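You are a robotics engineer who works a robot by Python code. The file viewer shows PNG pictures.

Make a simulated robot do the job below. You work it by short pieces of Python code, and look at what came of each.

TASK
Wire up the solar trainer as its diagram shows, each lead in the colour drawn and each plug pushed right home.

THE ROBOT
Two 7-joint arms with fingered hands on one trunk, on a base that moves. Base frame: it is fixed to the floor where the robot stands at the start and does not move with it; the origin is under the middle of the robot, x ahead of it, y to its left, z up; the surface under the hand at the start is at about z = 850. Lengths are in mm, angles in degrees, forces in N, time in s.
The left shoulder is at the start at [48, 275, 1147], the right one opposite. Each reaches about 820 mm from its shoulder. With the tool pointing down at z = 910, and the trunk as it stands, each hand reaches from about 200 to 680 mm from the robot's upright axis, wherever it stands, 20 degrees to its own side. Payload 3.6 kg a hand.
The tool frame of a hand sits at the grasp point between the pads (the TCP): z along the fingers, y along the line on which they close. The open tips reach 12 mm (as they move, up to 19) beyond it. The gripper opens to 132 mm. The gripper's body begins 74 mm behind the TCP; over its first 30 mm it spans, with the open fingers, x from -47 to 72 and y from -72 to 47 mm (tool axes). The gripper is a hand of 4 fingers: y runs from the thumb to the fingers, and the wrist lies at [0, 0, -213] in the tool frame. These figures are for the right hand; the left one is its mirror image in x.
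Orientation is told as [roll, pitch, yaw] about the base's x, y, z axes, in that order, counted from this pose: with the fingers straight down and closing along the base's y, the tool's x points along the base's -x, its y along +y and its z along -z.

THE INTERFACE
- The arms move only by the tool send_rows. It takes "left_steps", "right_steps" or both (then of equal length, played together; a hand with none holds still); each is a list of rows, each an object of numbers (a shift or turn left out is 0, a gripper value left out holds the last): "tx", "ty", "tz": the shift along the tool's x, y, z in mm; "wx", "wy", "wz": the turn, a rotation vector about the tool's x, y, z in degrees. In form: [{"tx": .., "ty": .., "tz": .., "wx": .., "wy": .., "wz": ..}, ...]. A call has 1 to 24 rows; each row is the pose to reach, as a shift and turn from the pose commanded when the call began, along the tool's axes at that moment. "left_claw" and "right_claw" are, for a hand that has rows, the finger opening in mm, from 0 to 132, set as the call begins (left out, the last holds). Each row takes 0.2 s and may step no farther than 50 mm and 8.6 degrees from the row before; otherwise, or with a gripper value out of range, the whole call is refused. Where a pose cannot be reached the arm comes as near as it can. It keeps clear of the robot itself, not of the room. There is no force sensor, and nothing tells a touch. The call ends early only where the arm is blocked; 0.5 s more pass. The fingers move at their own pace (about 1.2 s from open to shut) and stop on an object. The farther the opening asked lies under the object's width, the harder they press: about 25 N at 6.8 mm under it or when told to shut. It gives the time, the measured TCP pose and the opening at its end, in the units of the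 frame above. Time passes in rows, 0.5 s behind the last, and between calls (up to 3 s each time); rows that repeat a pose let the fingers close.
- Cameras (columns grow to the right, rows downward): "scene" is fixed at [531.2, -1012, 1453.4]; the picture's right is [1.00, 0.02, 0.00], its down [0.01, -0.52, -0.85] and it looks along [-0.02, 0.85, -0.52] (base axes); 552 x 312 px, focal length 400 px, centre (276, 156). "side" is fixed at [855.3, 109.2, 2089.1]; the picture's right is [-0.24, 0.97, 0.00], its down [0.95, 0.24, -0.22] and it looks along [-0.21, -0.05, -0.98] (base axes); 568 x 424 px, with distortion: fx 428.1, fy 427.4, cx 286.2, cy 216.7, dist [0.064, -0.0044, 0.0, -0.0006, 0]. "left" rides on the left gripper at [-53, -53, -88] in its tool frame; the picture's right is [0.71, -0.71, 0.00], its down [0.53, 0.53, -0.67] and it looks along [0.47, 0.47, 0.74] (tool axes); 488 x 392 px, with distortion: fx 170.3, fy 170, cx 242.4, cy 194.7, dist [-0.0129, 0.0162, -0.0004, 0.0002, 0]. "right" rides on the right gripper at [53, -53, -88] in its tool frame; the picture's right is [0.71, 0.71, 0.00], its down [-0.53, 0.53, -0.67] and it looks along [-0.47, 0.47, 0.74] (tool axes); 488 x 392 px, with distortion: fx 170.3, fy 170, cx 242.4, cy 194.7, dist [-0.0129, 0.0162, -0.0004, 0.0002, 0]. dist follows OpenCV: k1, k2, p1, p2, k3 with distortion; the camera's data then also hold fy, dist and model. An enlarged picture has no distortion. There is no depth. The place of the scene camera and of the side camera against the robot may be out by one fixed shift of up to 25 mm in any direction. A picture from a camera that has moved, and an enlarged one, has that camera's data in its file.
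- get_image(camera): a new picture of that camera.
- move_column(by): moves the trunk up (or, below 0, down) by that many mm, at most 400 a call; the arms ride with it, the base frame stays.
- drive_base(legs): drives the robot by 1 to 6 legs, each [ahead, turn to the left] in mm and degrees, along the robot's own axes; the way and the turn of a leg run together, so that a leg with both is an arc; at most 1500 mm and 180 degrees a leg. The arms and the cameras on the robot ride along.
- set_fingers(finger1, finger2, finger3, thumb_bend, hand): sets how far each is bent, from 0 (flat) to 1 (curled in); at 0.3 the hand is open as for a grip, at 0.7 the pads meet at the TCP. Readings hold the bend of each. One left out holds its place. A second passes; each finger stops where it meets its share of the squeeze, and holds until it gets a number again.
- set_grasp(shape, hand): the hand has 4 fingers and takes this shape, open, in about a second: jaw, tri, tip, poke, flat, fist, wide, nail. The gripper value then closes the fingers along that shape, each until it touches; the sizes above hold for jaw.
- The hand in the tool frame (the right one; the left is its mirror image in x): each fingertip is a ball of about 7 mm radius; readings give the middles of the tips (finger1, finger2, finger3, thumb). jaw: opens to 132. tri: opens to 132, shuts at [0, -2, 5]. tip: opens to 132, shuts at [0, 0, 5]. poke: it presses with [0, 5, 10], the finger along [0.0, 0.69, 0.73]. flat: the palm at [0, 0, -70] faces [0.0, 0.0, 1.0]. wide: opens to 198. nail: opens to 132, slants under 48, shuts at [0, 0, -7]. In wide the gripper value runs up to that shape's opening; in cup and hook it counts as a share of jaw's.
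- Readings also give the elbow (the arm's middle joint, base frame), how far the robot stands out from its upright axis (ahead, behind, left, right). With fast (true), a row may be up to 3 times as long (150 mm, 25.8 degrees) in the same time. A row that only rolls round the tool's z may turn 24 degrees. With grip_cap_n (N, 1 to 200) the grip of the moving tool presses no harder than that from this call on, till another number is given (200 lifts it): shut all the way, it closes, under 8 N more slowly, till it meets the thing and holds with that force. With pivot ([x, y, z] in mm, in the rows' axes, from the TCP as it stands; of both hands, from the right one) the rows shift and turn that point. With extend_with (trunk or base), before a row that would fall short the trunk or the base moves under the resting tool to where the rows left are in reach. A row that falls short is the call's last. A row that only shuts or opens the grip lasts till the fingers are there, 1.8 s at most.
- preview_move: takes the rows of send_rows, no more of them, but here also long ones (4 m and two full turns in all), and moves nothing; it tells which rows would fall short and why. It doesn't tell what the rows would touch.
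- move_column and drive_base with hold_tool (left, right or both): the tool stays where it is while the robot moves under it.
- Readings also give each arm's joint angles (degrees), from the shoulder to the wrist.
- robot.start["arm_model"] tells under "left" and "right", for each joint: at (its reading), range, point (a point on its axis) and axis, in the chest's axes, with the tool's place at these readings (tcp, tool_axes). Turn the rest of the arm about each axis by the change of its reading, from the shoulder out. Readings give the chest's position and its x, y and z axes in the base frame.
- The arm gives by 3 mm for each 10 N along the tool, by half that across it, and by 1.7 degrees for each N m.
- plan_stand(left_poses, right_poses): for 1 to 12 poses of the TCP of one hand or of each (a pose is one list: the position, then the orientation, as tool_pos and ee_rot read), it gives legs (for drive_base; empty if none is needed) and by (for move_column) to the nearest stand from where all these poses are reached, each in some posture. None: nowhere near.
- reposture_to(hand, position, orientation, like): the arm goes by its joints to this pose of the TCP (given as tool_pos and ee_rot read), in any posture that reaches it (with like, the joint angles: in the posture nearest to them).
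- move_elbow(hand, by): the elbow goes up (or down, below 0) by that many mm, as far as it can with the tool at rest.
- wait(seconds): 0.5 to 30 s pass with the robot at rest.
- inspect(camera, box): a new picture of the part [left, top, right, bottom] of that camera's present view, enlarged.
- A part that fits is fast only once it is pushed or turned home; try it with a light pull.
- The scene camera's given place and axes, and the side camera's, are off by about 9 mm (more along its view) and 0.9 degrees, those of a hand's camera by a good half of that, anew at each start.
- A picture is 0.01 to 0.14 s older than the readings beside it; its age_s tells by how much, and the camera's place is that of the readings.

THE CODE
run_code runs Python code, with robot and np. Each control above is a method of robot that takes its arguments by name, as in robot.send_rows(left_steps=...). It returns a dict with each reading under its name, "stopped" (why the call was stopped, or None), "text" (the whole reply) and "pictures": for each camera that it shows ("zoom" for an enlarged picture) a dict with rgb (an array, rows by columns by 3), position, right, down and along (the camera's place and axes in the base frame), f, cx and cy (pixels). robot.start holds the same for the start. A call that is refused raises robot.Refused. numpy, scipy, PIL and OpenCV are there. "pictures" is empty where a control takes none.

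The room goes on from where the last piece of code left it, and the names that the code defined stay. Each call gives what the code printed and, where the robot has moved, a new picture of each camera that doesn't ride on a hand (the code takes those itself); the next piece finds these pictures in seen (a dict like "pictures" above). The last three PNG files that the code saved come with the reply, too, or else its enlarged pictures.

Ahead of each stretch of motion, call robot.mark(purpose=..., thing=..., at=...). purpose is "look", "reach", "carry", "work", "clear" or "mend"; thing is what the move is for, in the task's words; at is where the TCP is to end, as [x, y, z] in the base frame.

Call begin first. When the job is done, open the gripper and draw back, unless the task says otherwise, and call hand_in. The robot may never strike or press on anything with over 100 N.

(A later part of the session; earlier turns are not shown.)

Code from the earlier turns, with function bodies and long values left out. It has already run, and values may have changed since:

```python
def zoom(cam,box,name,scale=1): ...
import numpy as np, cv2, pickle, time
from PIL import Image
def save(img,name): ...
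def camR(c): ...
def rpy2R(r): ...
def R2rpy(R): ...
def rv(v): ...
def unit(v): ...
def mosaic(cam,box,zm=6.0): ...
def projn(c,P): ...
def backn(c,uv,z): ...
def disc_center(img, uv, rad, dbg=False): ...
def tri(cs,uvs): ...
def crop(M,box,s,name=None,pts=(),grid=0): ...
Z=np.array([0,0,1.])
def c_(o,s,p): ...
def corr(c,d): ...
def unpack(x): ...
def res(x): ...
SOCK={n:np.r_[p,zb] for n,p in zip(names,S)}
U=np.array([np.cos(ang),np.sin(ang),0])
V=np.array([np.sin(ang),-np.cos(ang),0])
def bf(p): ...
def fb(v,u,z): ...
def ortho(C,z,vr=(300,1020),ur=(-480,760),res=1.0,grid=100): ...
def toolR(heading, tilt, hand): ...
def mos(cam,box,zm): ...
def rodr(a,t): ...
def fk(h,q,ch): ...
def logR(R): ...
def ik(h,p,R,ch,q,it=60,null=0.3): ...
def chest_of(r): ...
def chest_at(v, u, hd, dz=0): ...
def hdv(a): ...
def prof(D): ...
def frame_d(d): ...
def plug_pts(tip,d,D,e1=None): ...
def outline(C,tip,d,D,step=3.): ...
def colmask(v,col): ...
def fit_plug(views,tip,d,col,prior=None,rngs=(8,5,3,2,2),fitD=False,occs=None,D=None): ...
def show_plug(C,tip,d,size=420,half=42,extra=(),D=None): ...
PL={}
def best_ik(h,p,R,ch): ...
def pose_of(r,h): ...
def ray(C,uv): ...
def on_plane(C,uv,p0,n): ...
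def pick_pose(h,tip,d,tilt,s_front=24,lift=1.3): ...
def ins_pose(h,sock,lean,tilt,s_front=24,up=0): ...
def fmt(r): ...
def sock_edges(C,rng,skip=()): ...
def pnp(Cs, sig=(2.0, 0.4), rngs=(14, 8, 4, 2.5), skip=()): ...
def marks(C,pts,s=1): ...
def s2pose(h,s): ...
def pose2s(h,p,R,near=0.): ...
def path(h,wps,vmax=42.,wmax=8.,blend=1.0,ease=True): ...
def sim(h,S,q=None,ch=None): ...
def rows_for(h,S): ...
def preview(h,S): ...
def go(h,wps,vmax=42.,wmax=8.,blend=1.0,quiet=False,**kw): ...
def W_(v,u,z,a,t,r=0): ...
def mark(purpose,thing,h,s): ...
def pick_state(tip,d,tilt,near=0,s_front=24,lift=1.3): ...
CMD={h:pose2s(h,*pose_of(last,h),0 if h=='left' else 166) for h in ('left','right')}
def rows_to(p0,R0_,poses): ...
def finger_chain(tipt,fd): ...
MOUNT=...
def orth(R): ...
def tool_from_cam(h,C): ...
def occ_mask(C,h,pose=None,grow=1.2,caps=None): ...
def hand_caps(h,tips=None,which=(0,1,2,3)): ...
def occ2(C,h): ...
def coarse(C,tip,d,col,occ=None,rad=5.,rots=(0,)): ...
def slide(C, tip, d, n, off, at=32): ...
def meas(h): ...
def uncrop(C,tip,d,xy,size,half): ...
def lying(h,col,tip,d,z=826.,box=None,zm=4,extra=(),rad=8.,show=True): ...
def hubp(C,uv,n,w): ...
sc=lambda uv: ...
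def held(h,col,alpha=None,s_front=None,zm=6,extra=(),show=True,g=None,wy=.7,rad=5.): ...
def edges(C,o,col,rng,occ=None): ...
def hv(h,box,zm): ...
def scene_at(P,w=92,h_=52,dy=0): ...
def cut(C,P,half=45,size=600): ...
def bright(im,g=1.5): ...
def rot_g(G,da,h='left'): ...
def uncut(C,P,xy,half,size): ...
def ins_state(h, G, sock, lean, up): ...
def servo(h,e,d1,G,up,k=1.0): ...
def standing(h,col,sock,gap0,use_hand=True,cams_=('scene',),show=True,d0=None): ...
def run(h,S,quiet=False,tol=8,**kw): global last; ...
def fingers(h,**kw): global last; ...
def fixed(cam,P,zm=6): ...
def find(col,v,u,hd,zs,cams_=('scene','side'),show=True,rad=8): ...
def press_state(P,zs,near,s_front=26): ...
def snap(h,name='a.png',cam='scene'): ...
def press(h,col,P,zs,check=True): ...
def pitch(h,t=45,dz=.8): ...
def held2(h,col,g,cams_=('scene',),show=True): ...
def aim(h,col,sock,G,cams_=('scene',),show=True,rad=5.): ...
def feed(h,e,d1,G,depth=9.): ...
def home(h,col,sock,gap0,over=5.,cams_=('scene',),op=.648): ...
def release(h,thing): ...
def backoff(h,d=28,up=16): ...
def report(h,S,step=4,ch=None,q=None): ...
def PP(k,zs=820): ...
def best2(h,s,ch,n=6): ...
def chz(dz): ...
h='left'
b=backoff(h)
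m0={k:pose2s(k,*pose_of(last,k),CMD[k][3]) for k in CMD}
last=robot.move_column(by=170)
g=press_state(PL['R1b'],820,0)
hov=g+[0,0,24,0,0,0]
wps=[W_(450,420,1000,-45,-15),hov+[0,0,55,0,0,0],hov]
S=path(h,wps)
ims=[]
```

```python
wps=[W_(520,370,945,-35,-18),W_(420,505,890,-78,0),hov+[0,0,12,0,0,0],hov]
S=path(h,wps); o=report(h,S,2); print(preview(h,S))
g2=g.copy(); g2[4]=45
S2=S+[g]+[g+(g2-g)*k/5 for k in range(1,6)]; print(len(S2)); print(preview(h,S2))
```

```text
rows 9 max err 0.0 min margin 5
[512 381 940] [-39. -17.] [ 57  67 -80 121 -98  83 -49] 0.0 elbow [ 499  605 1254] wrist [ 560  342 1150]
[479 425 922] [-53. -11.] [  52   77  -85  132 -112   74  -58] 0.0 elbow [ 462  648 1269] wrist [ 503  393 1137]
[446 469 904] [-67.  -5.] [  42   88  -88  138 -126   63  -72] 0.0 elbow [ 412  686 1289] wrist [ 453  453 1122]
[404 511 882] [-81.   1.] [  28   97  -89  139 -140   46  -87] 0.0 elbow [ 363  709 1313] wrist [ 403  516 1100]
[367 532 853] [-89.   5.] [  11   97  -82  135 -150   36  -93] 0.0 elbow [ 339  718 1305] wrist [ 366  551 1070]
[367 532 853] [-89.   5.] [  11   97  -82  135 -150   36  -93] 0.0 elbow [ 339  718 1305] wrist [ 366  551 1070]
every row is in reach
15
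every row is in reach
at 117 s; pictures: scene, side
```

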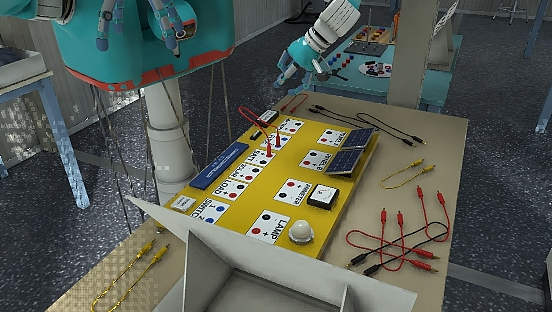

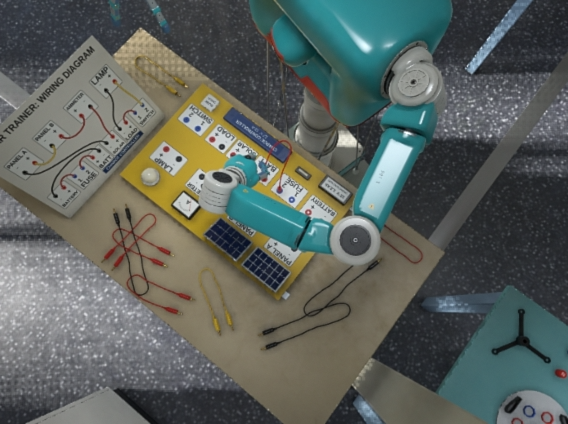

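```python
S=path(h,[CMD[h]]+wps); o=report(h,S,3)
go(h,wps)
P=lying(h,'R',*PL['R1b'],z=826,rad=5)
```

```text
rows 16 max err 0.0 min margin 5
[ 508  194 1064] [  8. -38.] [ 72  47 -73  99 -60  87  -5] 0.0 elbow [ 558  490 1268] wrist [ 639  214 1237]
[ 513  277 1008] [-12. -28.] [ 73  55 -84 107 -71  85 -25] 0.0 elbow [ 549  524 1285] wrist [ 615  256 1200]
[517 359 953] [-33. -19.] [ 70  64 -92 117 -89  78 -43] 0.0 elbow [ 524  575 1287] wrist [ 577  321 1160]
[478 427 922] [-53. -10.] [  61   77  -96  132 -112   69  -57] 0.0 elbow [ 473  640 1290] wrist [ 501  396 1136]
[428 492 894] [-74.  -2.] [  43   93  -97  139 -134   53  -78] 0.0 elbow [ 393  695 1309] wrist [ 429  486 1113]
[367 532 853] [-89.   5.] [  16   97  -87  135 -152   35  -92] 0.0 elbow [ 344  716 1307] wrist [ 366  551 1070]
[367 532 853] [-89.   5.] [  16   97  -87  135 -152   35  -92] 0.0 elbow [ 344  716 1307] wrist [ 366  551 1070]
t 121.0 at [365.9 532.9 854.7] [-88.7   5.4  -0.2] err [-0.7  1.4  2. ] q [  23   98  -95  135 -152   34  -90]
lying: moved [-0.42  1.36  0.34] heading -89.0 (was -88.7) [(0.95, 0.9, 0.38)]
at 121 s; pictures: scene, side, a.png
```

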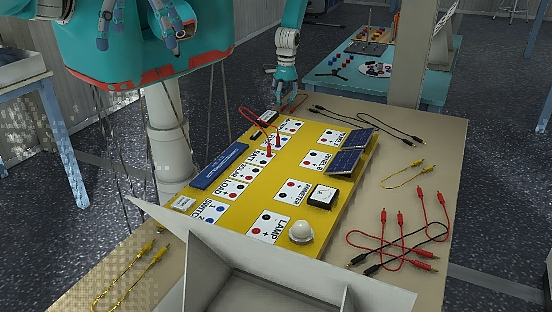

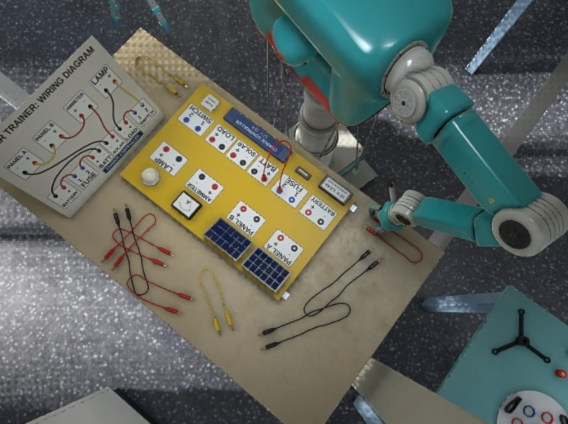

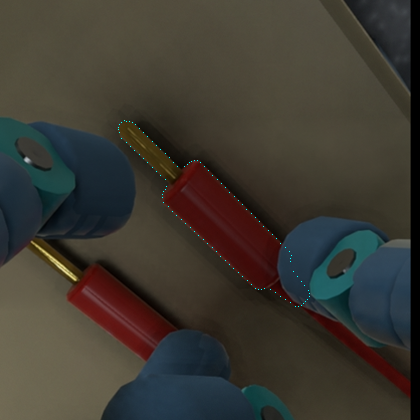

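```python
r=robot.get_image(camera='left'); print([k for k in r.keys()]); 
if 'left_tool_pos' in r:
    print(r['left_tool_pos'],last['left_tool_pos']); 
C=r['pictures']['left']; print(C['position'])
p,R=pose_of(last,h); print(p+R@MOUNT[h][0], bf(meas(h)[:3]), bf(CMD[h][:3]))
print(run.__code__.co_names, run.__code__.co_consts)
```

```text
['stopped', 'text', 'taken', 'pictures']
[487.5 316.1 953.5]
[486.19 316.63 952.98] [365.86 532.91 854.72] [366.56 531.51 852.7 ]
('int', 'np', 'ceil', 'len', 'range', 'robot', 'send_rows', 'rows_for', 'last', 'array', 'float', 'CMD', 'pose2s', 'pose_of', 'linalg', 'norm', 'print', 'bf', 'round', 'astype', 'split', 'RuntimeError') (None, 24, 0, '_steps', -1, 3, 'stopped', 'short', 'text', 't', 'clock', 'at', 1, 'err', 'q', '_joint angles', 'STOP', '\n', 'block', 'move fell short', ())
at 121 s; pictures: none, as the robot has not moved
```

```python
G=press(h,'R',P,820); snap(h); print(bf(meas(h)[:3]),bf(CMD[h][:3]))
```

```text
t 122.2 at [367.8 532.8 830.5] [-89.1   5.3  -0.2] err [0.7 1.3 1.8] q [  21   94  -94  131 -154   33  -90]
t 122.2 held: tip [-42.53  -2.2   11.02] alpha 8.3 side -1.1 s_front 27.4 off [-0.03 -0.47 -0.26] [(0.27, 0.81, 0.53)] z of axis 830.9 [ 0.6 15.3  5. ] [  0.2 -17.1   5. ]
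[367.78 532.8  830.52] [367.07 531.48 828.7 ]
at 122 s; pictures: scene, side, a.png
```

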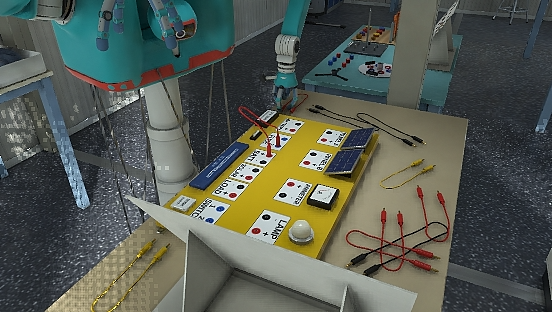

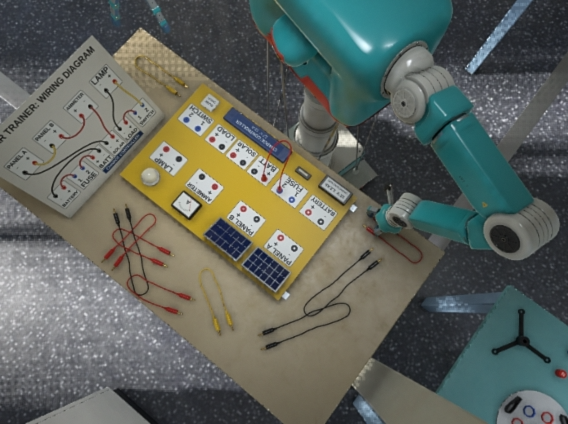

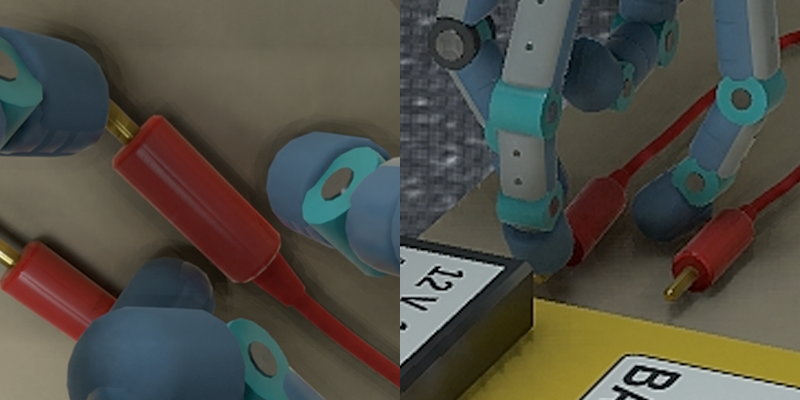

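```python
t=CMD[h]-[0,0,2.6,0,0,0]; run(h,[t]); G=held(h,'R',17,26,wy=5,show=False,rad=7); snap(h)
```

```text
t 122.9 at [368.3 531.4 828.8] [-89.1   5.4  -0.2] err [ 1.2 -0.1  2.7] q [  21   93  -94  130 -154   33  -90]
t 122.9 held: tip [-42.31  -1.53  14.12] alpha 18.6 side -4.1 s_front 27.3 off [-1.74  2.5  -4.63] [(0.25, 0.88, 0.49)] z of axis 832.6 [ 0.6 15.3  5. ] [  0.2 -17.1   5. ]
at 123 s; pictures: scene, side, a.png
```

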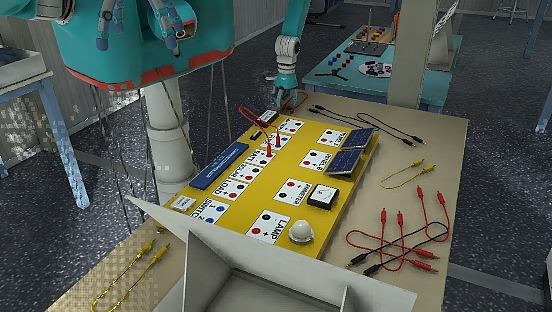

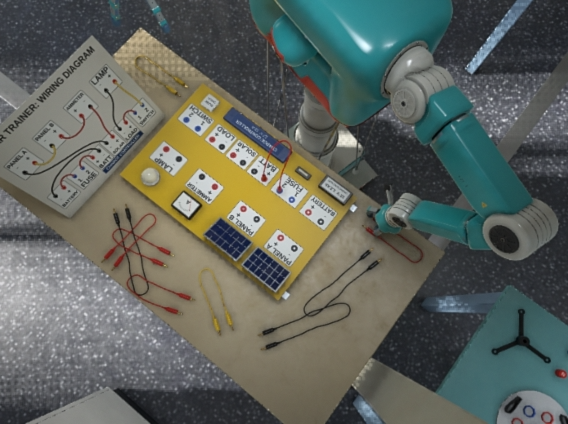

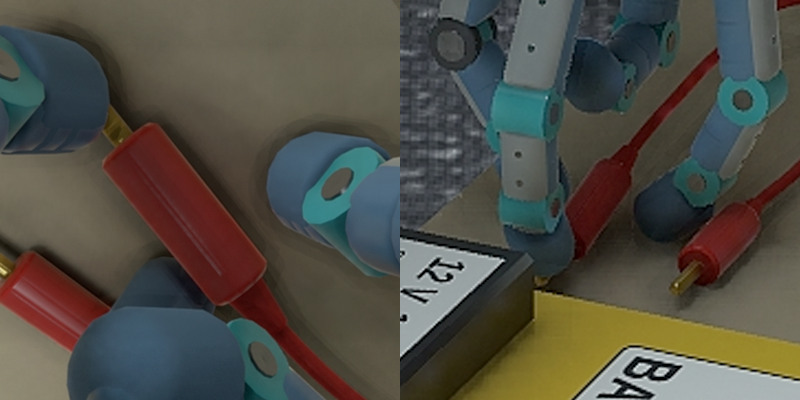

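```python
mark('reach','red lead for BATTERY + to FUSE 1',h,CMD[h])
fingers(h,finger2=.677,thumb_bend=.677)
G=held(h,'R',17,26,wy=5,show=False,rad=7); snap(h)
```

```text
t 124.1 f1 r 38.8 z 5.5 | f2 12.3 z 4.3 | th -11.9 z 6.3 [0.51, 0.67, 1.0, 0.67]
t 124.1 held: tip [-41.79  -2.33  11.83] alpha 16.5 side -2.5 s_front 25.6 off [-1.54 -0.72 -5.29] [(0.28, 0.76, 0.91)] z of axis 833.4 [-0.6 12.3  4.3] [ -0.2 -11.9   6.3]
at 125 s; pictures: scene, side, a.png
```

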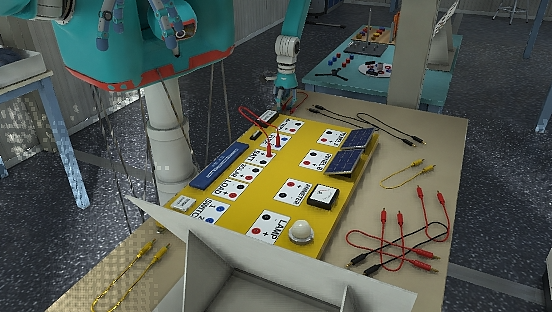

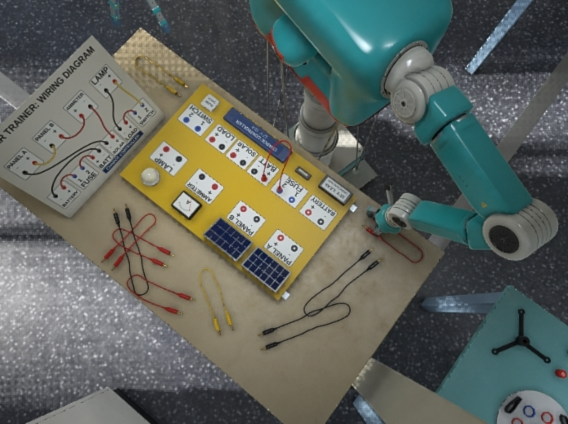

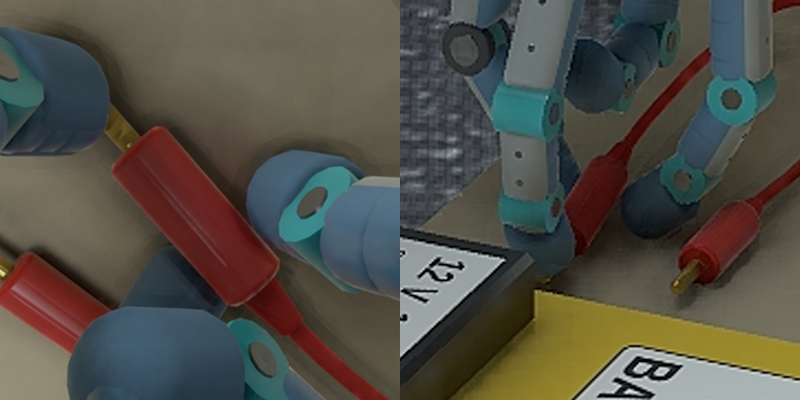

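```python
pitch(h,45,2.0); G=held(h,'R',45,25,wy=3,show=False,rad=8); snap(h)
```

```text
t 126.4 at [366.5 532.3 830.4] [-88.9  45.1   0.1] err [-0.6  0.8  2.3] q [  34   88 -124  101 -147  -37  -99]
t 126.4 held: tip [-30.27   2.51  31.26] alpha 50.3 side 6.1 s_front 22.6 off [-5.45 -1.17 -4.37] [(0.39, 0.88, 0.49)] z of axis 837.0 [-0.4 11.1  5.9] [ -0.2 -11.9   6.3]
at 126 s; pictures: scene, side, a.png
```

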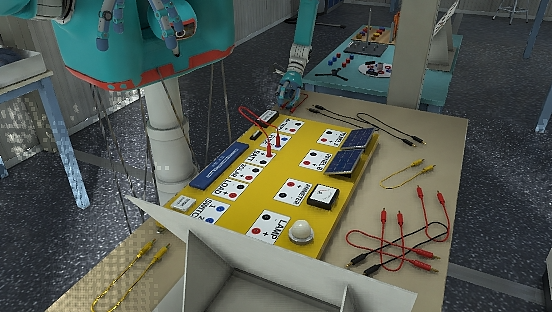

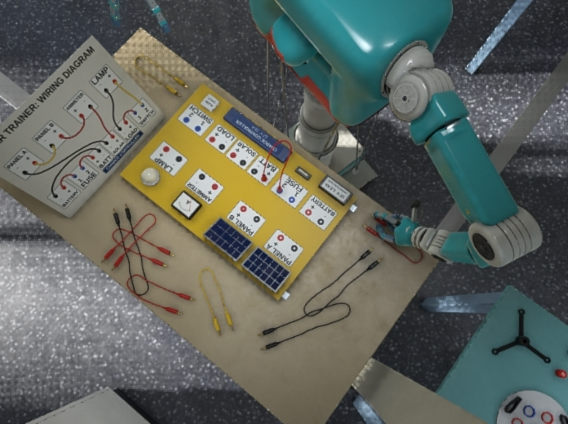

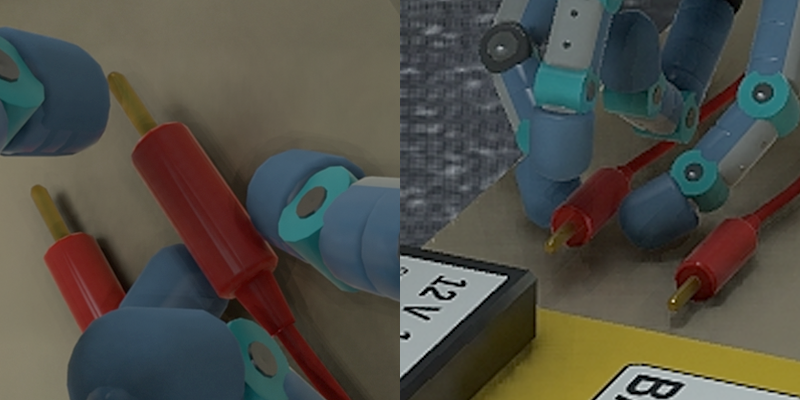

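```python
fingers(h,finger1=.625); fingers(h,finger2=.69,thumb_bend=.69); G=held2(h,'R',G)
```

```text
t 127.2 f1 r 21.1 z 4.9 | f2 11.1 z 5.9 | th -11.9 z 6.3 [0.61, 0.67, 1.0, 0.68]
t 128.3 f1 r 20.9 z 4.8 | f2 10.6 z 5.7 | th -9.1 z 4.5 [0.62, 0.67, 1.0, 0.69]
t 128.3 held: tip [-29.   -0.1  33.6] alpha 50.0 side -1.0 s_front 24.1 delta -3.4 y -0.2 [(0.59, 0.44, 0.42), (0.73, 0.46, 0.25)]
at 131 s; pictures: scene, side, a.png
```

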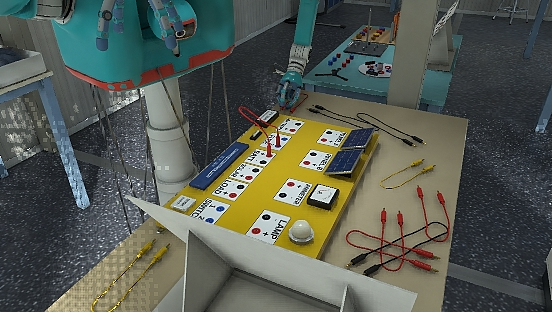

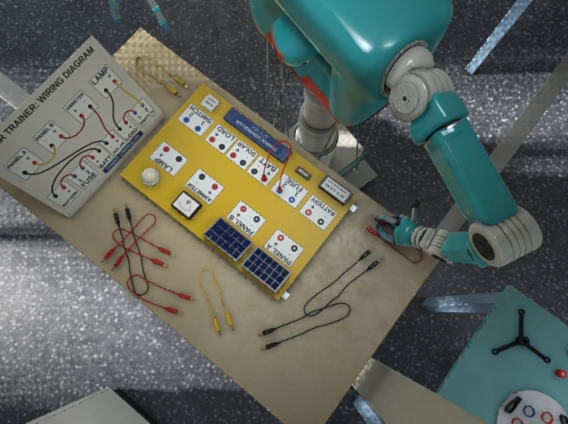

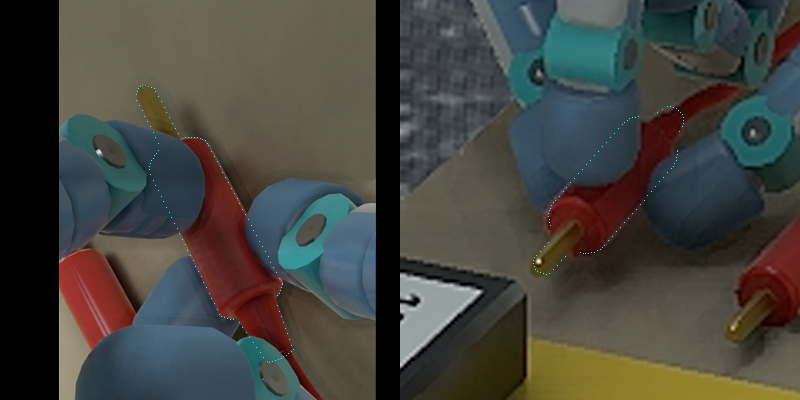

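```python
hs=ins_state(h,G,'BY+',12,8); print(bf(hs[:3]),hs[3:])
wps=[W_(385,522,868,-86,32),W_(470,445,925,-45,-5),hs+[0,0,22,0,0,0],hs]
S=path(h,[CMD[h]]+wps); o=report(h,S,2); print(preview(h,S))
def tips_(S,G): 
    return np.array([bf(s2pose(h,s)[0]+s2pose(h,s)[1]@G[0]) for s in S]).round().astype(int)
print(tips_(S,G)[::2].tolist())
```

```text
[476.14 340.8  898.13] [ 12.   -39.99   0.98]
rows 19 max err 0.0 min margin 4
[372 529 839] [-88.  41.] [  36   91 -124  106 -147  -30  -99] 0.0 elbow [ 376  703 1291] wrist [ 367  673 1003]
[395 513 874] [-81.  28.] [  40  101 -116  125 -134   -3 -104] 0.0 elbow [ 353  709 1339] wrist [ 379  614 1066]
[418 492 890] [-70.  18.] [   7  101  -70  135 -142   23  -81] 0.0 elbow [ 334  717 1330] wrist [ 395  554 1098]
[441 471 906] [-59.   7.] [  11   94  -60  140 -132   50  -71] 0.0 elbow [ 350  714 1296] wrist [ 427  495 1122]
[463 450 920] [-47.  -3.] [  21   84  -56  137 -120   73  -61] 0.0 elbow [ 385  695 1250] wrist [ 470  442 1139]
[471 427 924] [-35. -11.] [  30   75  -59  131 -111   85  -48] 0.0 elbow [ 422  666 1221] wrist [ 505  402 1138]
[472 403 923] [-22. -19.] [  38   69  -65  124 -102   87  -37] 0.0 elbow [ 454  639 1212] wrist [ 538  375 1129]
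[474 379 922] [ -9. -27.] [ 44  65 -70 115 -90  86 -29] 0.0 elbow [ 475  617 1212] wrist [ 572  362 1116]
[475 356 920] [  4. -35.] [ 47  63 -72 107 -79  83 -24] 0.0 elbow [ 486  604 1209] wrist [ 600  361 1099]
[476 341 898] [ 12. -40.] [ 46  60 -75  99 -74  79 -23] 0.0 elbow [ 488  593 1195] wrist [ 614  367 1065]
[476 341 898] [ 12. -40.] [ 46  60 -75  99 -74  79 -23] 0.0 elbow [ 488  593 1195] wrist [ 614  367 1065]
every row is in reach
[[373, 488, 837], [400, 475, 862], [430, 458, 872], [458, 443, 882], [482, 429, 891], [490, 413, 891], [489, 396, 887], [487, 378, 884], [483, 357, 881], [480, 342, 858]]
at 132 s; pictures: scene, side
```

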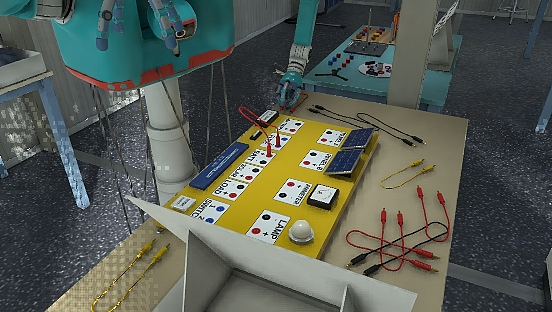

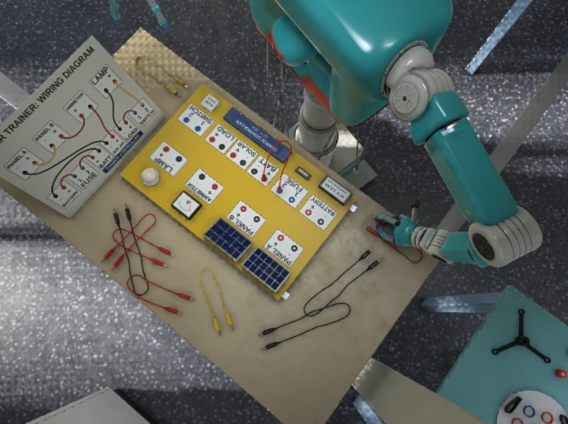

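```python
mark('carry','red lead to BATTERY +',h,hs)
go(h,wps)
e,d1,G,views=aim(h,'R','BY+',G)
```

```text
t 136.0 at [476.4 340.8 898.6] [ 11.9 -40.3   0.9] err [0.3 0.  0.5] q [ 43  59 -70 100 -76  82 -23]
t 136.0 pnp [0.7 0.6 0.1] 2 | tip-socket [-1.27 -1.93  8.54] lean [-1.8 -2.9] [(0.88, 0.46, 0.48), (1.0, 0.41, 0.62)] | in hand [-28.   -1.2  34.8] shift [ 0.9 -1.1  1.2] off [-2.8  0.4 -2.1]
at 136 s; pictures: scene, side, a.png
```

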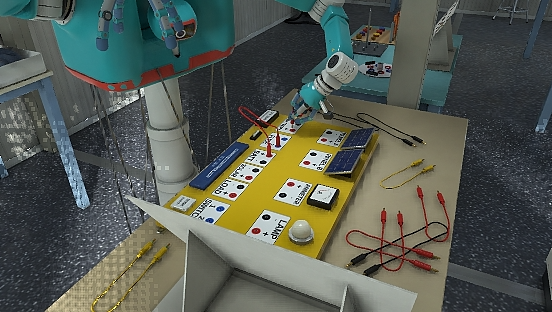

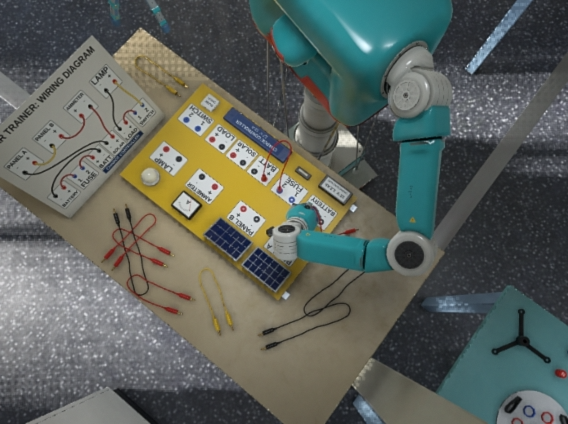

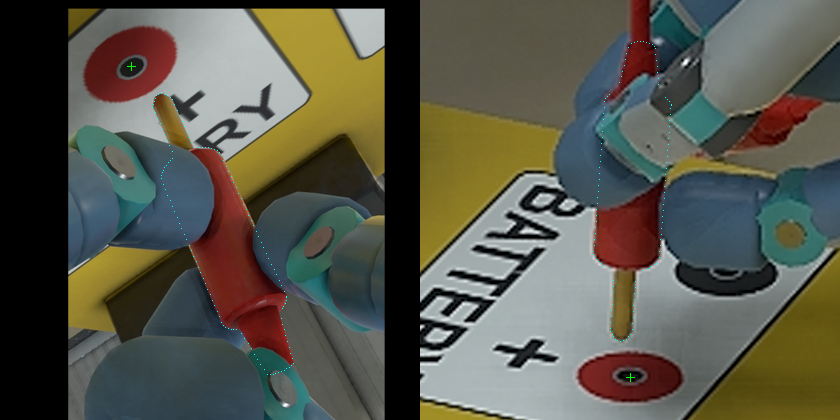

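```python
mark('work','red plug into BATTERY +',h,hs-[0,0,17,0,0,0])
feed(h,e,d1,G,depth=9.5); _=standing(h,'R','BY+',8)
```

```text
t 137.6 at [476.  341.4 882.8] [ 11.9 -37.9   3.2] err [-0.2  0.7  2.8] q [ 43  57 -71  99 -79  82 -20]
t 137.6 BY+ gap 8.76 lean [-0.25  1.22] [(0.06, 0.45, 0.38), (0.17, 0.39, 0.88)] pinch rel. socket [-3.21 -1.49 32.77]
at 138 s; pictures: scene, side, a.png
```

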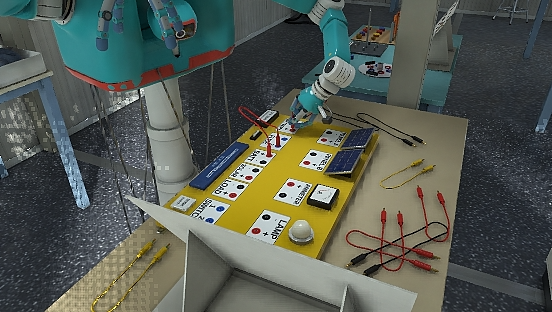

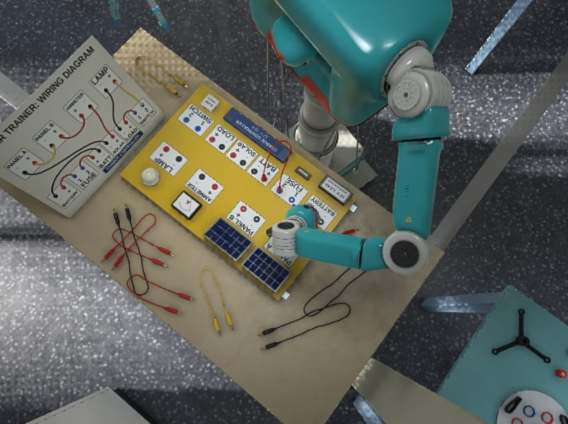

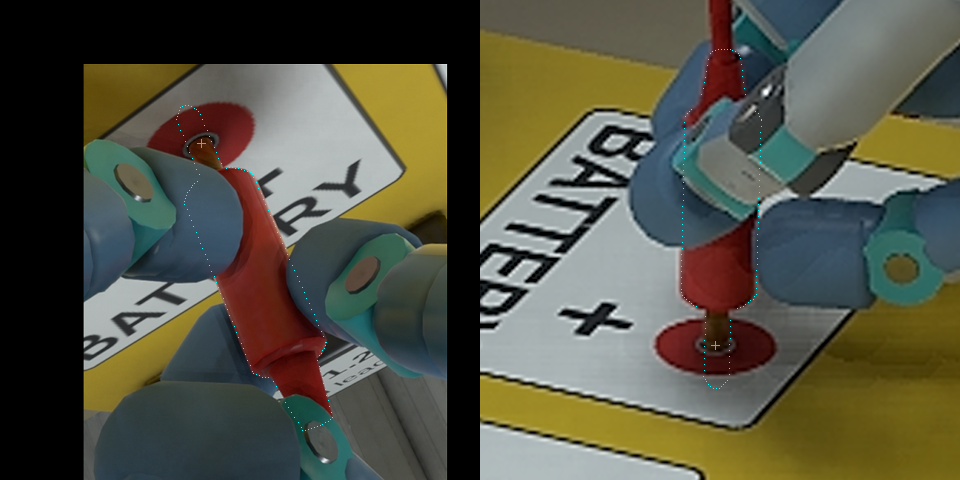

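```python
gap=home(h,'R','BY+',8.7,over=6.5)
```

```text
t 139.4 f1 r 29.5 z 4.4 | f2 17.2 z 4.4 | th -17.2 z 4.5 [0.56, 0.64, 1.0, 0.64]
t 139.4 BY+ gap 8.58 lean [-0.61  2.18] [(0.27, 0.72, 0.33), (0.15, 0.42, 0.81)] pinch rel. socket [-3.15 -1.15 31.83]
t 141.1 f1 r 29.5 z 4.4 | f2 9.2 z 4.9 | th -8.7 z 5.7 [0.56, 0.69, 1.0, 0.69]
t 143.4 at [478.  343.3 888.8] [ 12.  -37.8   0. ] err [-1.3  1.4  2. ] q [ 42  59 -70 100 -78  80 -23]
t 143.4 BY+ gap 0.01 lean [ 0.18 -0.22] [(0.0, 0.55, 0.38), (0.0, 0.72, 0.0)] pinch rel. socket [-0.84 -0.08 38.35]
at 143 s; pictures: scene, side, a.png
```

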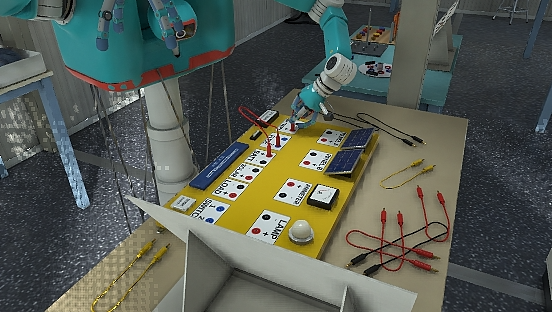

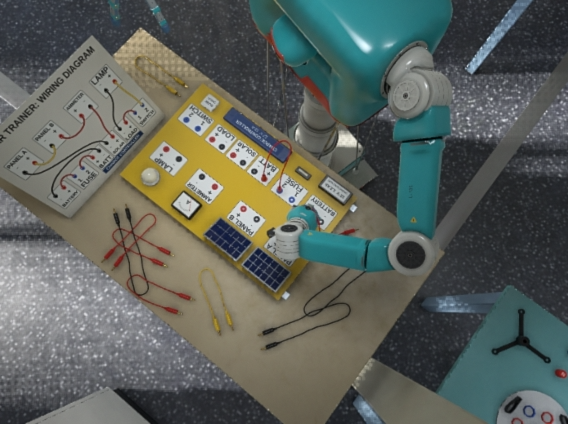

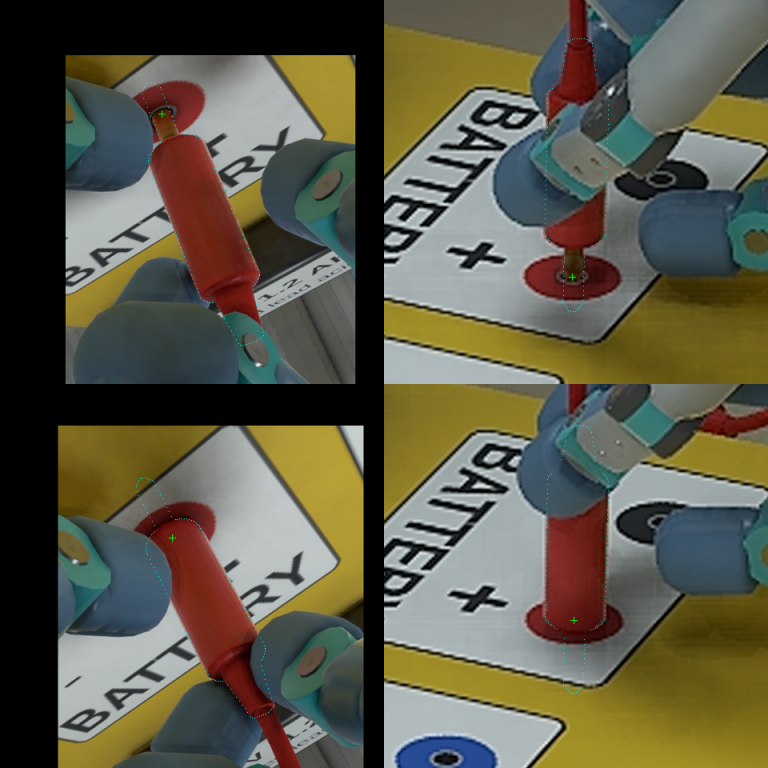

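```python
def look(v,u,z=826,half=150,zs=3,name='a.png'):
    c=fb(v,u,z); A=fixed('side',c,zs); o=ortho(A,z,vr=(v-half,v+half),ur=(u-half*1.3,u+half*1.3),res=.5,grid=50)
    B=fixed('scene',c,5); im=cut(B,c,half*.8,o.shape[0])
    save(bright(np.hstack([o,im]),1.25),name)
look(420,540)
```

```text
at 143 s; pictures: a.png
```

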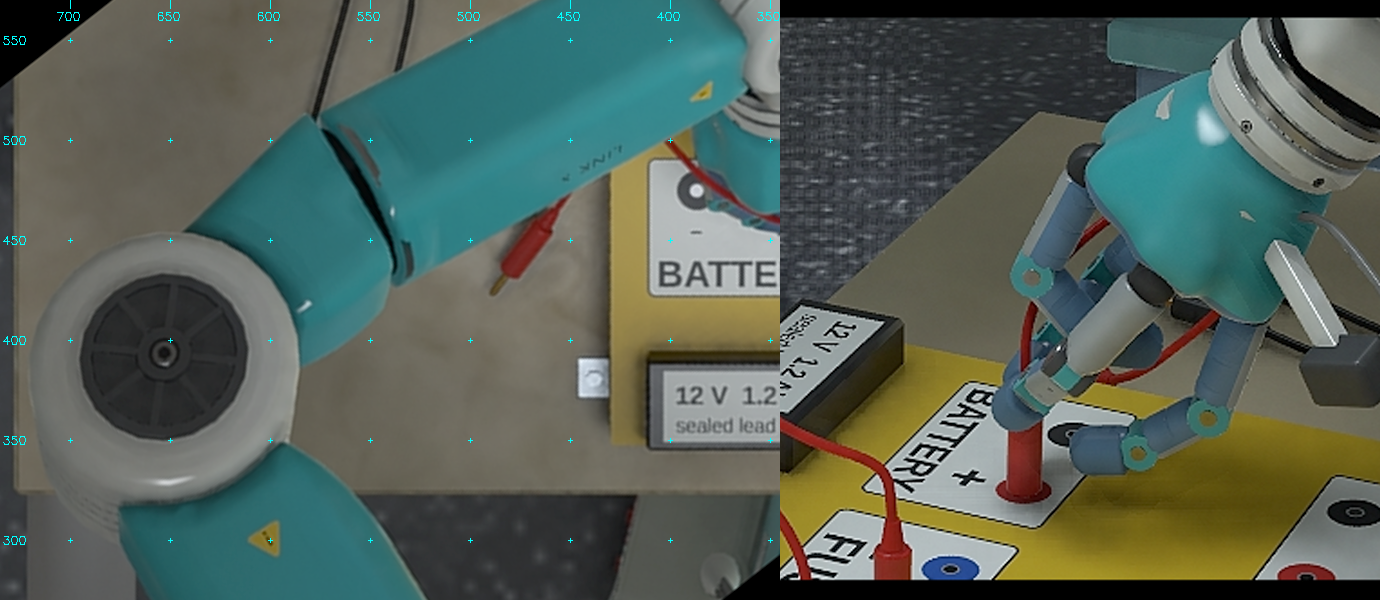

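```python
P=find('R',423,489,146,820,cams_=('side',))
W=hv(h,[0,0,488,392],2); save(bright(W['rgb'],1.2),'a.png')
print(projn(W,P[0]))
```

```text
found tip [421.03 490.82 824.48] heading 143.1 pitch -2.5 mid z 825.9 [(0.48, 0.89, 0.61)]
[299.75 412.49]
at 143 s; pictures: b.png, a.png
```

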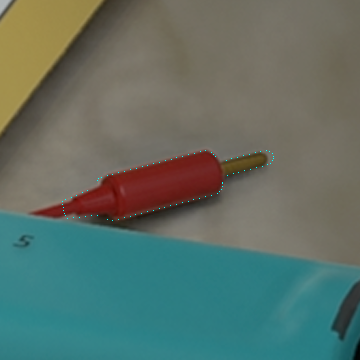

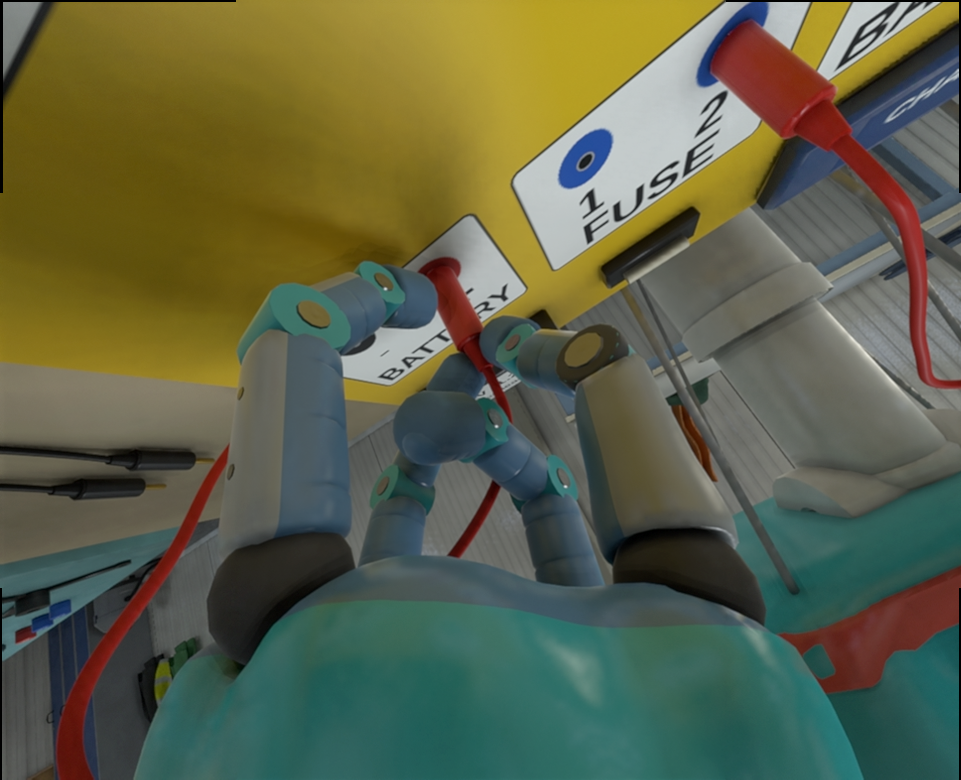

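```python
caps=hand_caps(h); 
for c in caps: print(np.round(c[0]),np.round(c[1]),c[2])
BOX={'table':((321,980),(-460,727),(700,820)),'board':((345,735),(-180,430),(820,850)),'batt':((355,400),(315,415),(850,871)),'ctrl':((355,408),(-50,185),(850,857)),
 'pan0':((654,677),(135,410),(850,866)),'pan1':((677,700),(135,410),(850,874)),'pan2':((700,722),(135,410),(850,882)),'amm':((655,715),(0,78),(850,871)),'lamp':((660,712),(-127,-73),(850,892)),
 'fuse':((380,402),(228,278),(850,862)),'dusk':((368,410),(-140,-95),(850,860)),'br1':((370,392),(430,447),(820,852)),'br2':((700,722),(430,447),(820,852))}
INS=['F2','BATT+','BY+']
TIPS={'open':np.array([[-37.9,0,5],[0,16.2,5],[-17.1,1,-38.4],[0,-16.2,5]]),'cradle':np.array([[-37.9,0,5],[0,12,5],[-17.1,1,-38.4],[0,-12,5]]),'grip':np.array([[-21,0,5],[0,10,5],[-17.1,1,-38.4],[0,-10,5]])}
def body_pts(h,mode):
    T=TIPS[mode].copy()
    sx=1
    if h=='right': T[:,0]*=-1; sx=-1
    cs=hand_caps(h,T); pts=[];rs=[];nm=[]
    for i,(a,b,r) in enumerate(cs):
        for t in np.linspace(0,1,6): pts.append(np.array(a)*(1-t)+np.array(b)*t); rs.append(r); nm.append('f%d.%d'%(i//2,i%2) if len(cs)==8 else 'c%d'%i)
    for z,r in ((-100,44),(-130,38),(-165,36),(-213,52)): pts.append([0,0,z]); rs.append(r); nm.append('body%d'%z)
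    pts.append([-53*sx,-53,-92]); rs.append(19); nm.append('cam')
    return np.array(pts,float),np.array(rs,float),nm
def clear(h,S,mode='open',skip=(),G=None,top=3,plugs=True):
    pts,rs,nm=body_pts(h,mode)
    if G is not None:
        pts=np.vstack([pts]+[G[0]-G[1]*k for k in (2,20,34,46)]); rs=np.r_[rs,2,6,6,6]; nm=nm+['pin','plug','plug','plug']
    out={}
    for i,s in enumerate(S):
        p,R=s2pose(h,s); w=bf(p+pts@R.T)
        for k,b in BOX.items():
            if k in skip: continue
            lo=np.array([x[0] for x in b]); hi=np.array([x[1] for x in b])
            d=np.linalg.norm(np.maximum(0,np.maximum(lo-w,w-hi)),axis=1)-rs; j=d.argmin()
            if k not in out or d[j]<out[k][0]: out[k]=(round(d[j],1),i,nm[j])
        if plugs:
          for k in INS:
            if k in skip: continue
            c=bf(SOCK[k]); dz=np.maximum(0,w[:,2]-890); d=np.sqrt(((w[:,:2]-c[:2])**2).sum(1)+dz**2)-rs-6; j=d.argmin()
            if k not in out or d[j]<out[k][0]: out[k]=(round(d[j],1),i,nm[j])
    return sorted([(float(v[0]),k,v[1],v[2]) for k,v in out.items()])[:top]
g=press_state(P,820,100); print(bf(g[:3]),g[3:])
print(clear(h,[g],'open',skip=('table',)),clear(h,[g],'cradle',skip=('table',)))
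for t in (15,25,35,45):
    for dz in (0,10,20): 
        print(t,dz,clear(h,[g+[0,0,dz,0,t-5,0]],'cradle',skip=('table',),top=1),end=' ')
    print()
```

```text
[-35.  -0. -75.] [-52.  -0. -36.] 8.5
[-52.  -0. -36.] [-43.  -0.  -9.] 7.5
[-43.  -0.  -9.] [-30.   0.   4.] 7.5
[  0.  35. -75.] [  0.  35. -32.] 8.5
[  0.  35. -32.] [ 0. 21. -7.] 7.5
[ 0. 21. -7.] [0. 8. 5.] 7.5
[ 35.   0. -75.] [ 26.   0. -33.] 8.5
[ 26.   0. -33.] [ -2.  -0. -28.] 7.5
[ -2.  -0. -28.] [-17.  -0. -38.] 7.5
[ -0. -35. -75.] [ -0. -36. -32.] 8.5
[ -0. -36. -32.] [ -0. -22.  -7.] 7.5
[ -0. -22.  -7.] [ 0. -8.  5.] 7.5
[454.61 465.59 828.7 ] [143.07   5.     0.  ]
[(-0.9, 'board', 0, 'c4'), (26.4, 'batt', 0, 'c3'), (33.9, 'br1', 0, 'c3')] [(2.0, 'board', 0, 'c4'), (29.4, 'batt', 0, 'c3'), (35.6, 'br1', 0, 'c3')]
15 0 [(-0.5, 'board', 0, 'c4')] 15 10 [(4.1, 'board', 0, 'c4')] 15 20 [(9.4, 'board', 0, 'c4')] 
25 0 [(-3.3, 'board', 0, 'c4')] 25 10 [(2.0, 'board', 0, 'c4')] 25 20 [(8.0, 'board', 0, 'c4')] 
35 0 [(-6.0, 'board', 0, 'c4')] 35 10 [(-0.1, 'board', 0, 'c4')] 35 20 [(6.4, 'board', 0, 'c4')] 
45 0 [(-8.5, 'board', 0, 'c6')] 45 10 [(-4.3, 'board', 0, 'c6')] 45 20 [(2.3, 'board', 0, 'c6')]
at 143 s; pictures: none, as the robot has not moved
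```

```python
hov=g+[0,0,45,0,0,0]
wps=[backoff(h,34,18),W_(530,400,975,62,-18),W_(470,478,935,128,2),hov]
S=path(h,[CMD[h]]+wps); o=report(h,S,3); print(preview(h,S), clear(h,S[2:],'open'))
```

```text
rows 19 max err 0.0 min margin 6
[496 347 897] [ 13. -36.] [ 44  61 -70  99 -78  80 -23] 0.0 elbow [ 481  600 1193] wrist [ 621  376 1075]
[520 372 937] [ 35. -27.] [ 43  75 -68 111 -78  68  -5] 0.0 elbow [ 453  648 1247] wrist [ 602  429 1131]
[528 395 967] [ 57. -20.] [ 42  86 -66 122 -84  59  21] 0.0 elbow [ 421  677 1292] wrist [ 567  457 1173]
[514 421 964] [ 80. -13.] [ 39  93 -67 131 -98  53  52] 0.0 elbow [ 397  691 1313] wrist [ 522  468 1177]
[493 448 950] [103.  -6.] [  33   94  -67  137 -112   56   84] 0.0 elbow [ 385  697 1313] wrist [ 488  469 1168]
[472 473 933] [125.   1.] [  28   93  -65  137 -117   63  109] 0.0 elbow [ 381  699 1300] wrist [ 475  469 1151]
[455 466 874] [143.   5.] [  21   81  -64  131 -124   67  127] 0.0 elbow [ 386  690 1236] wrist [ 470  454 1091]
[455 466 874] [143.   5.] [  21   81  -64  131 -124   67  127] 0.0 elbow [ 386  690 1236] wrist [ 470  454 1091]
every row is in reach [(25.6, 'board', 16, 'c5'), (40.4, 'batt', 16, 'c4'), (45.4, 'BY+', 0, 'c11')]
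at 143 s; pictures: scene, side
```

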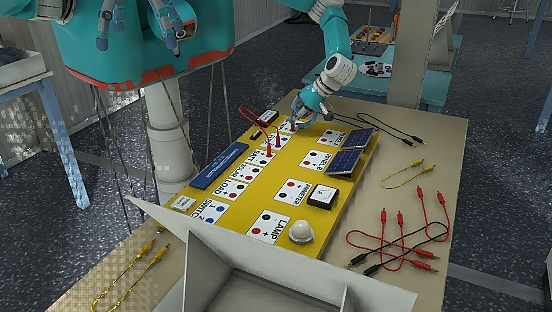

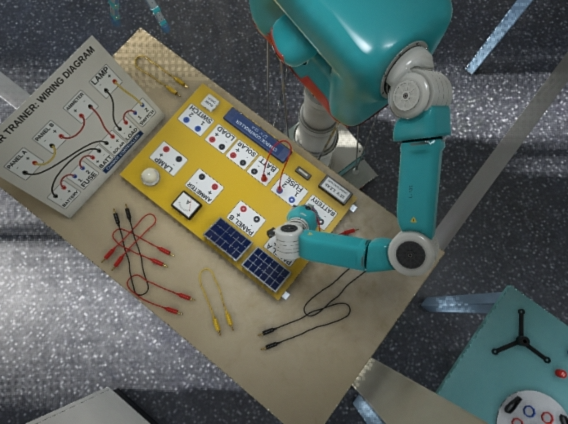

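```python
wps=[backoff(h,34,18),W_(535,365,980,48,-22),W_(495,475,965,118,-2),hov]
S=path(h,[CMD[h]]+wps); print(preview(h,S))
release(h,'red plug in BATTERY +')
mark('reach','other plug of the red lead, for FUSE 1',h,hov)
go(h,wps)
A=fixed('scene',P[0]-P[1]*26)
C0=dict(robot.get_image(camera=h)['pictures'][h]); c=projn(C0,P[0]-P[1]*26)
B=hv(h,[c[0]-100,c[1]-80,c[0]+100,c[1]+110],3)
save(bright(np.hstack([show_plug(B,*P,size=560,half=80),show_plug(A,*P,size=560,half=80)]),1.3),'a.png')
```

```text
every row is in reach
t 144.3 f1 r 38.2 z 4.3 | f2 15.3 z 4.4 | th -16.5 z 5.0 [0.51, 0.64, 1.0, 0.65]
t 148.6 at [453.7 466.6 874.5] [143.1   4.9   0.1] err [-0.9  1.   0.8] q [  24   82  -68  130 -124   66  129]
at 149 s; pictures: scene, side, a.png
```

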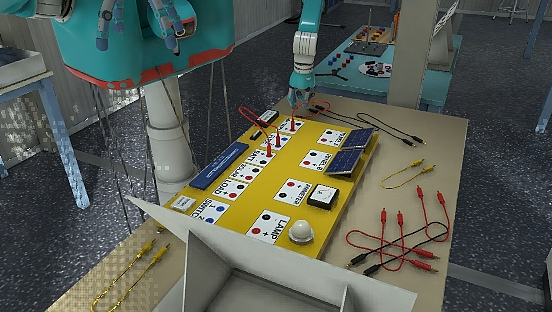

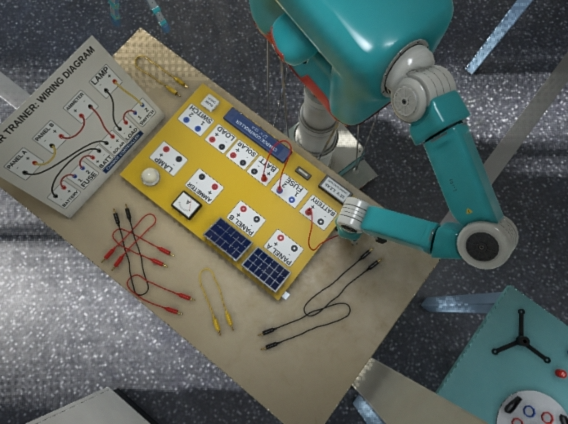

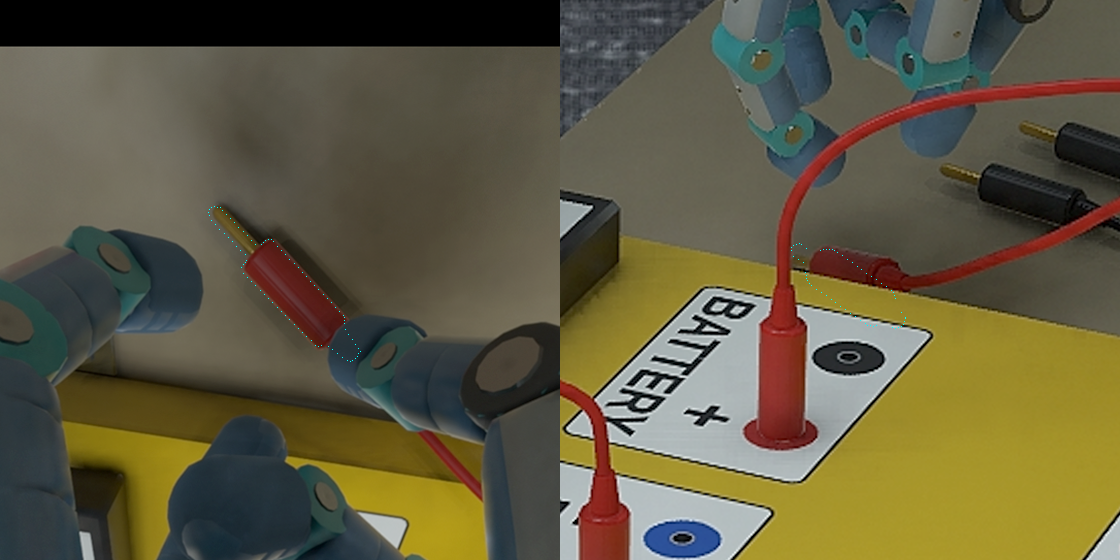

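```python
B=hv(h,[c[0]-61,c[1]-70,c[0]+61,c[1]+70],4); m=occ2(B,h)
Bw=hv(h,[0,0,488,392],1.5)
def board_occ(A,t):
    # mask what the board hides of things on the table
    cs=np.array([fb(v,u,850) for v,u in ((345,-180),(345,430),(735,430),(735,-180))]); m=np.zeros(A['rgb'].shape[:2],np.uint8)
    pts=[fb(v,u,850) for v in np.linspace(345,735,14) for u in (430,330)]
    cv2.fillConvexPoly(m,cv2.convexHull(np.round(projn(A,np.array(pts))).astype(np.int32)),1); return cv2.dilate(m,np.ones((5,5),np.uint8))
mA=board_occ(A,P[0])
d0=unit(hdv(143)*np.cos(.25)-Z*np.sin(.25)); t0=P[0].copy(); t0[2]=822
t1,d1,q=fit_plug([B,A],t0,d0,'R',prior=lambda t,d:[(t[2]-822)/2.],occs=[m,mA],rngs=(8,6,4,3,2,2))
print(bf(t1),np.degrees(np.arctan2(d1@U,d1@V)),np.degrees(np.arcsin(d1[2])),q,'axis at 42',bf(t1-d1*42))
save(bright(np.hstack([show_plug(B,t1,d1,size=560,half=50),show_plug(A,t1,d1,size=560,half=50)]),1.3),'a.png')
look(480,430,z=870,half=130,name='b.png')
```

```text
[421.63 490.09 820.82] 146.71497012527814 -16.02892366798321 [(1.0, 0.94, 0.0), (0.44, 0.51, 0.11)] axis at 42 [455.37 467.94 832.42]
at 149 s; pictures: a.png, b.png
```

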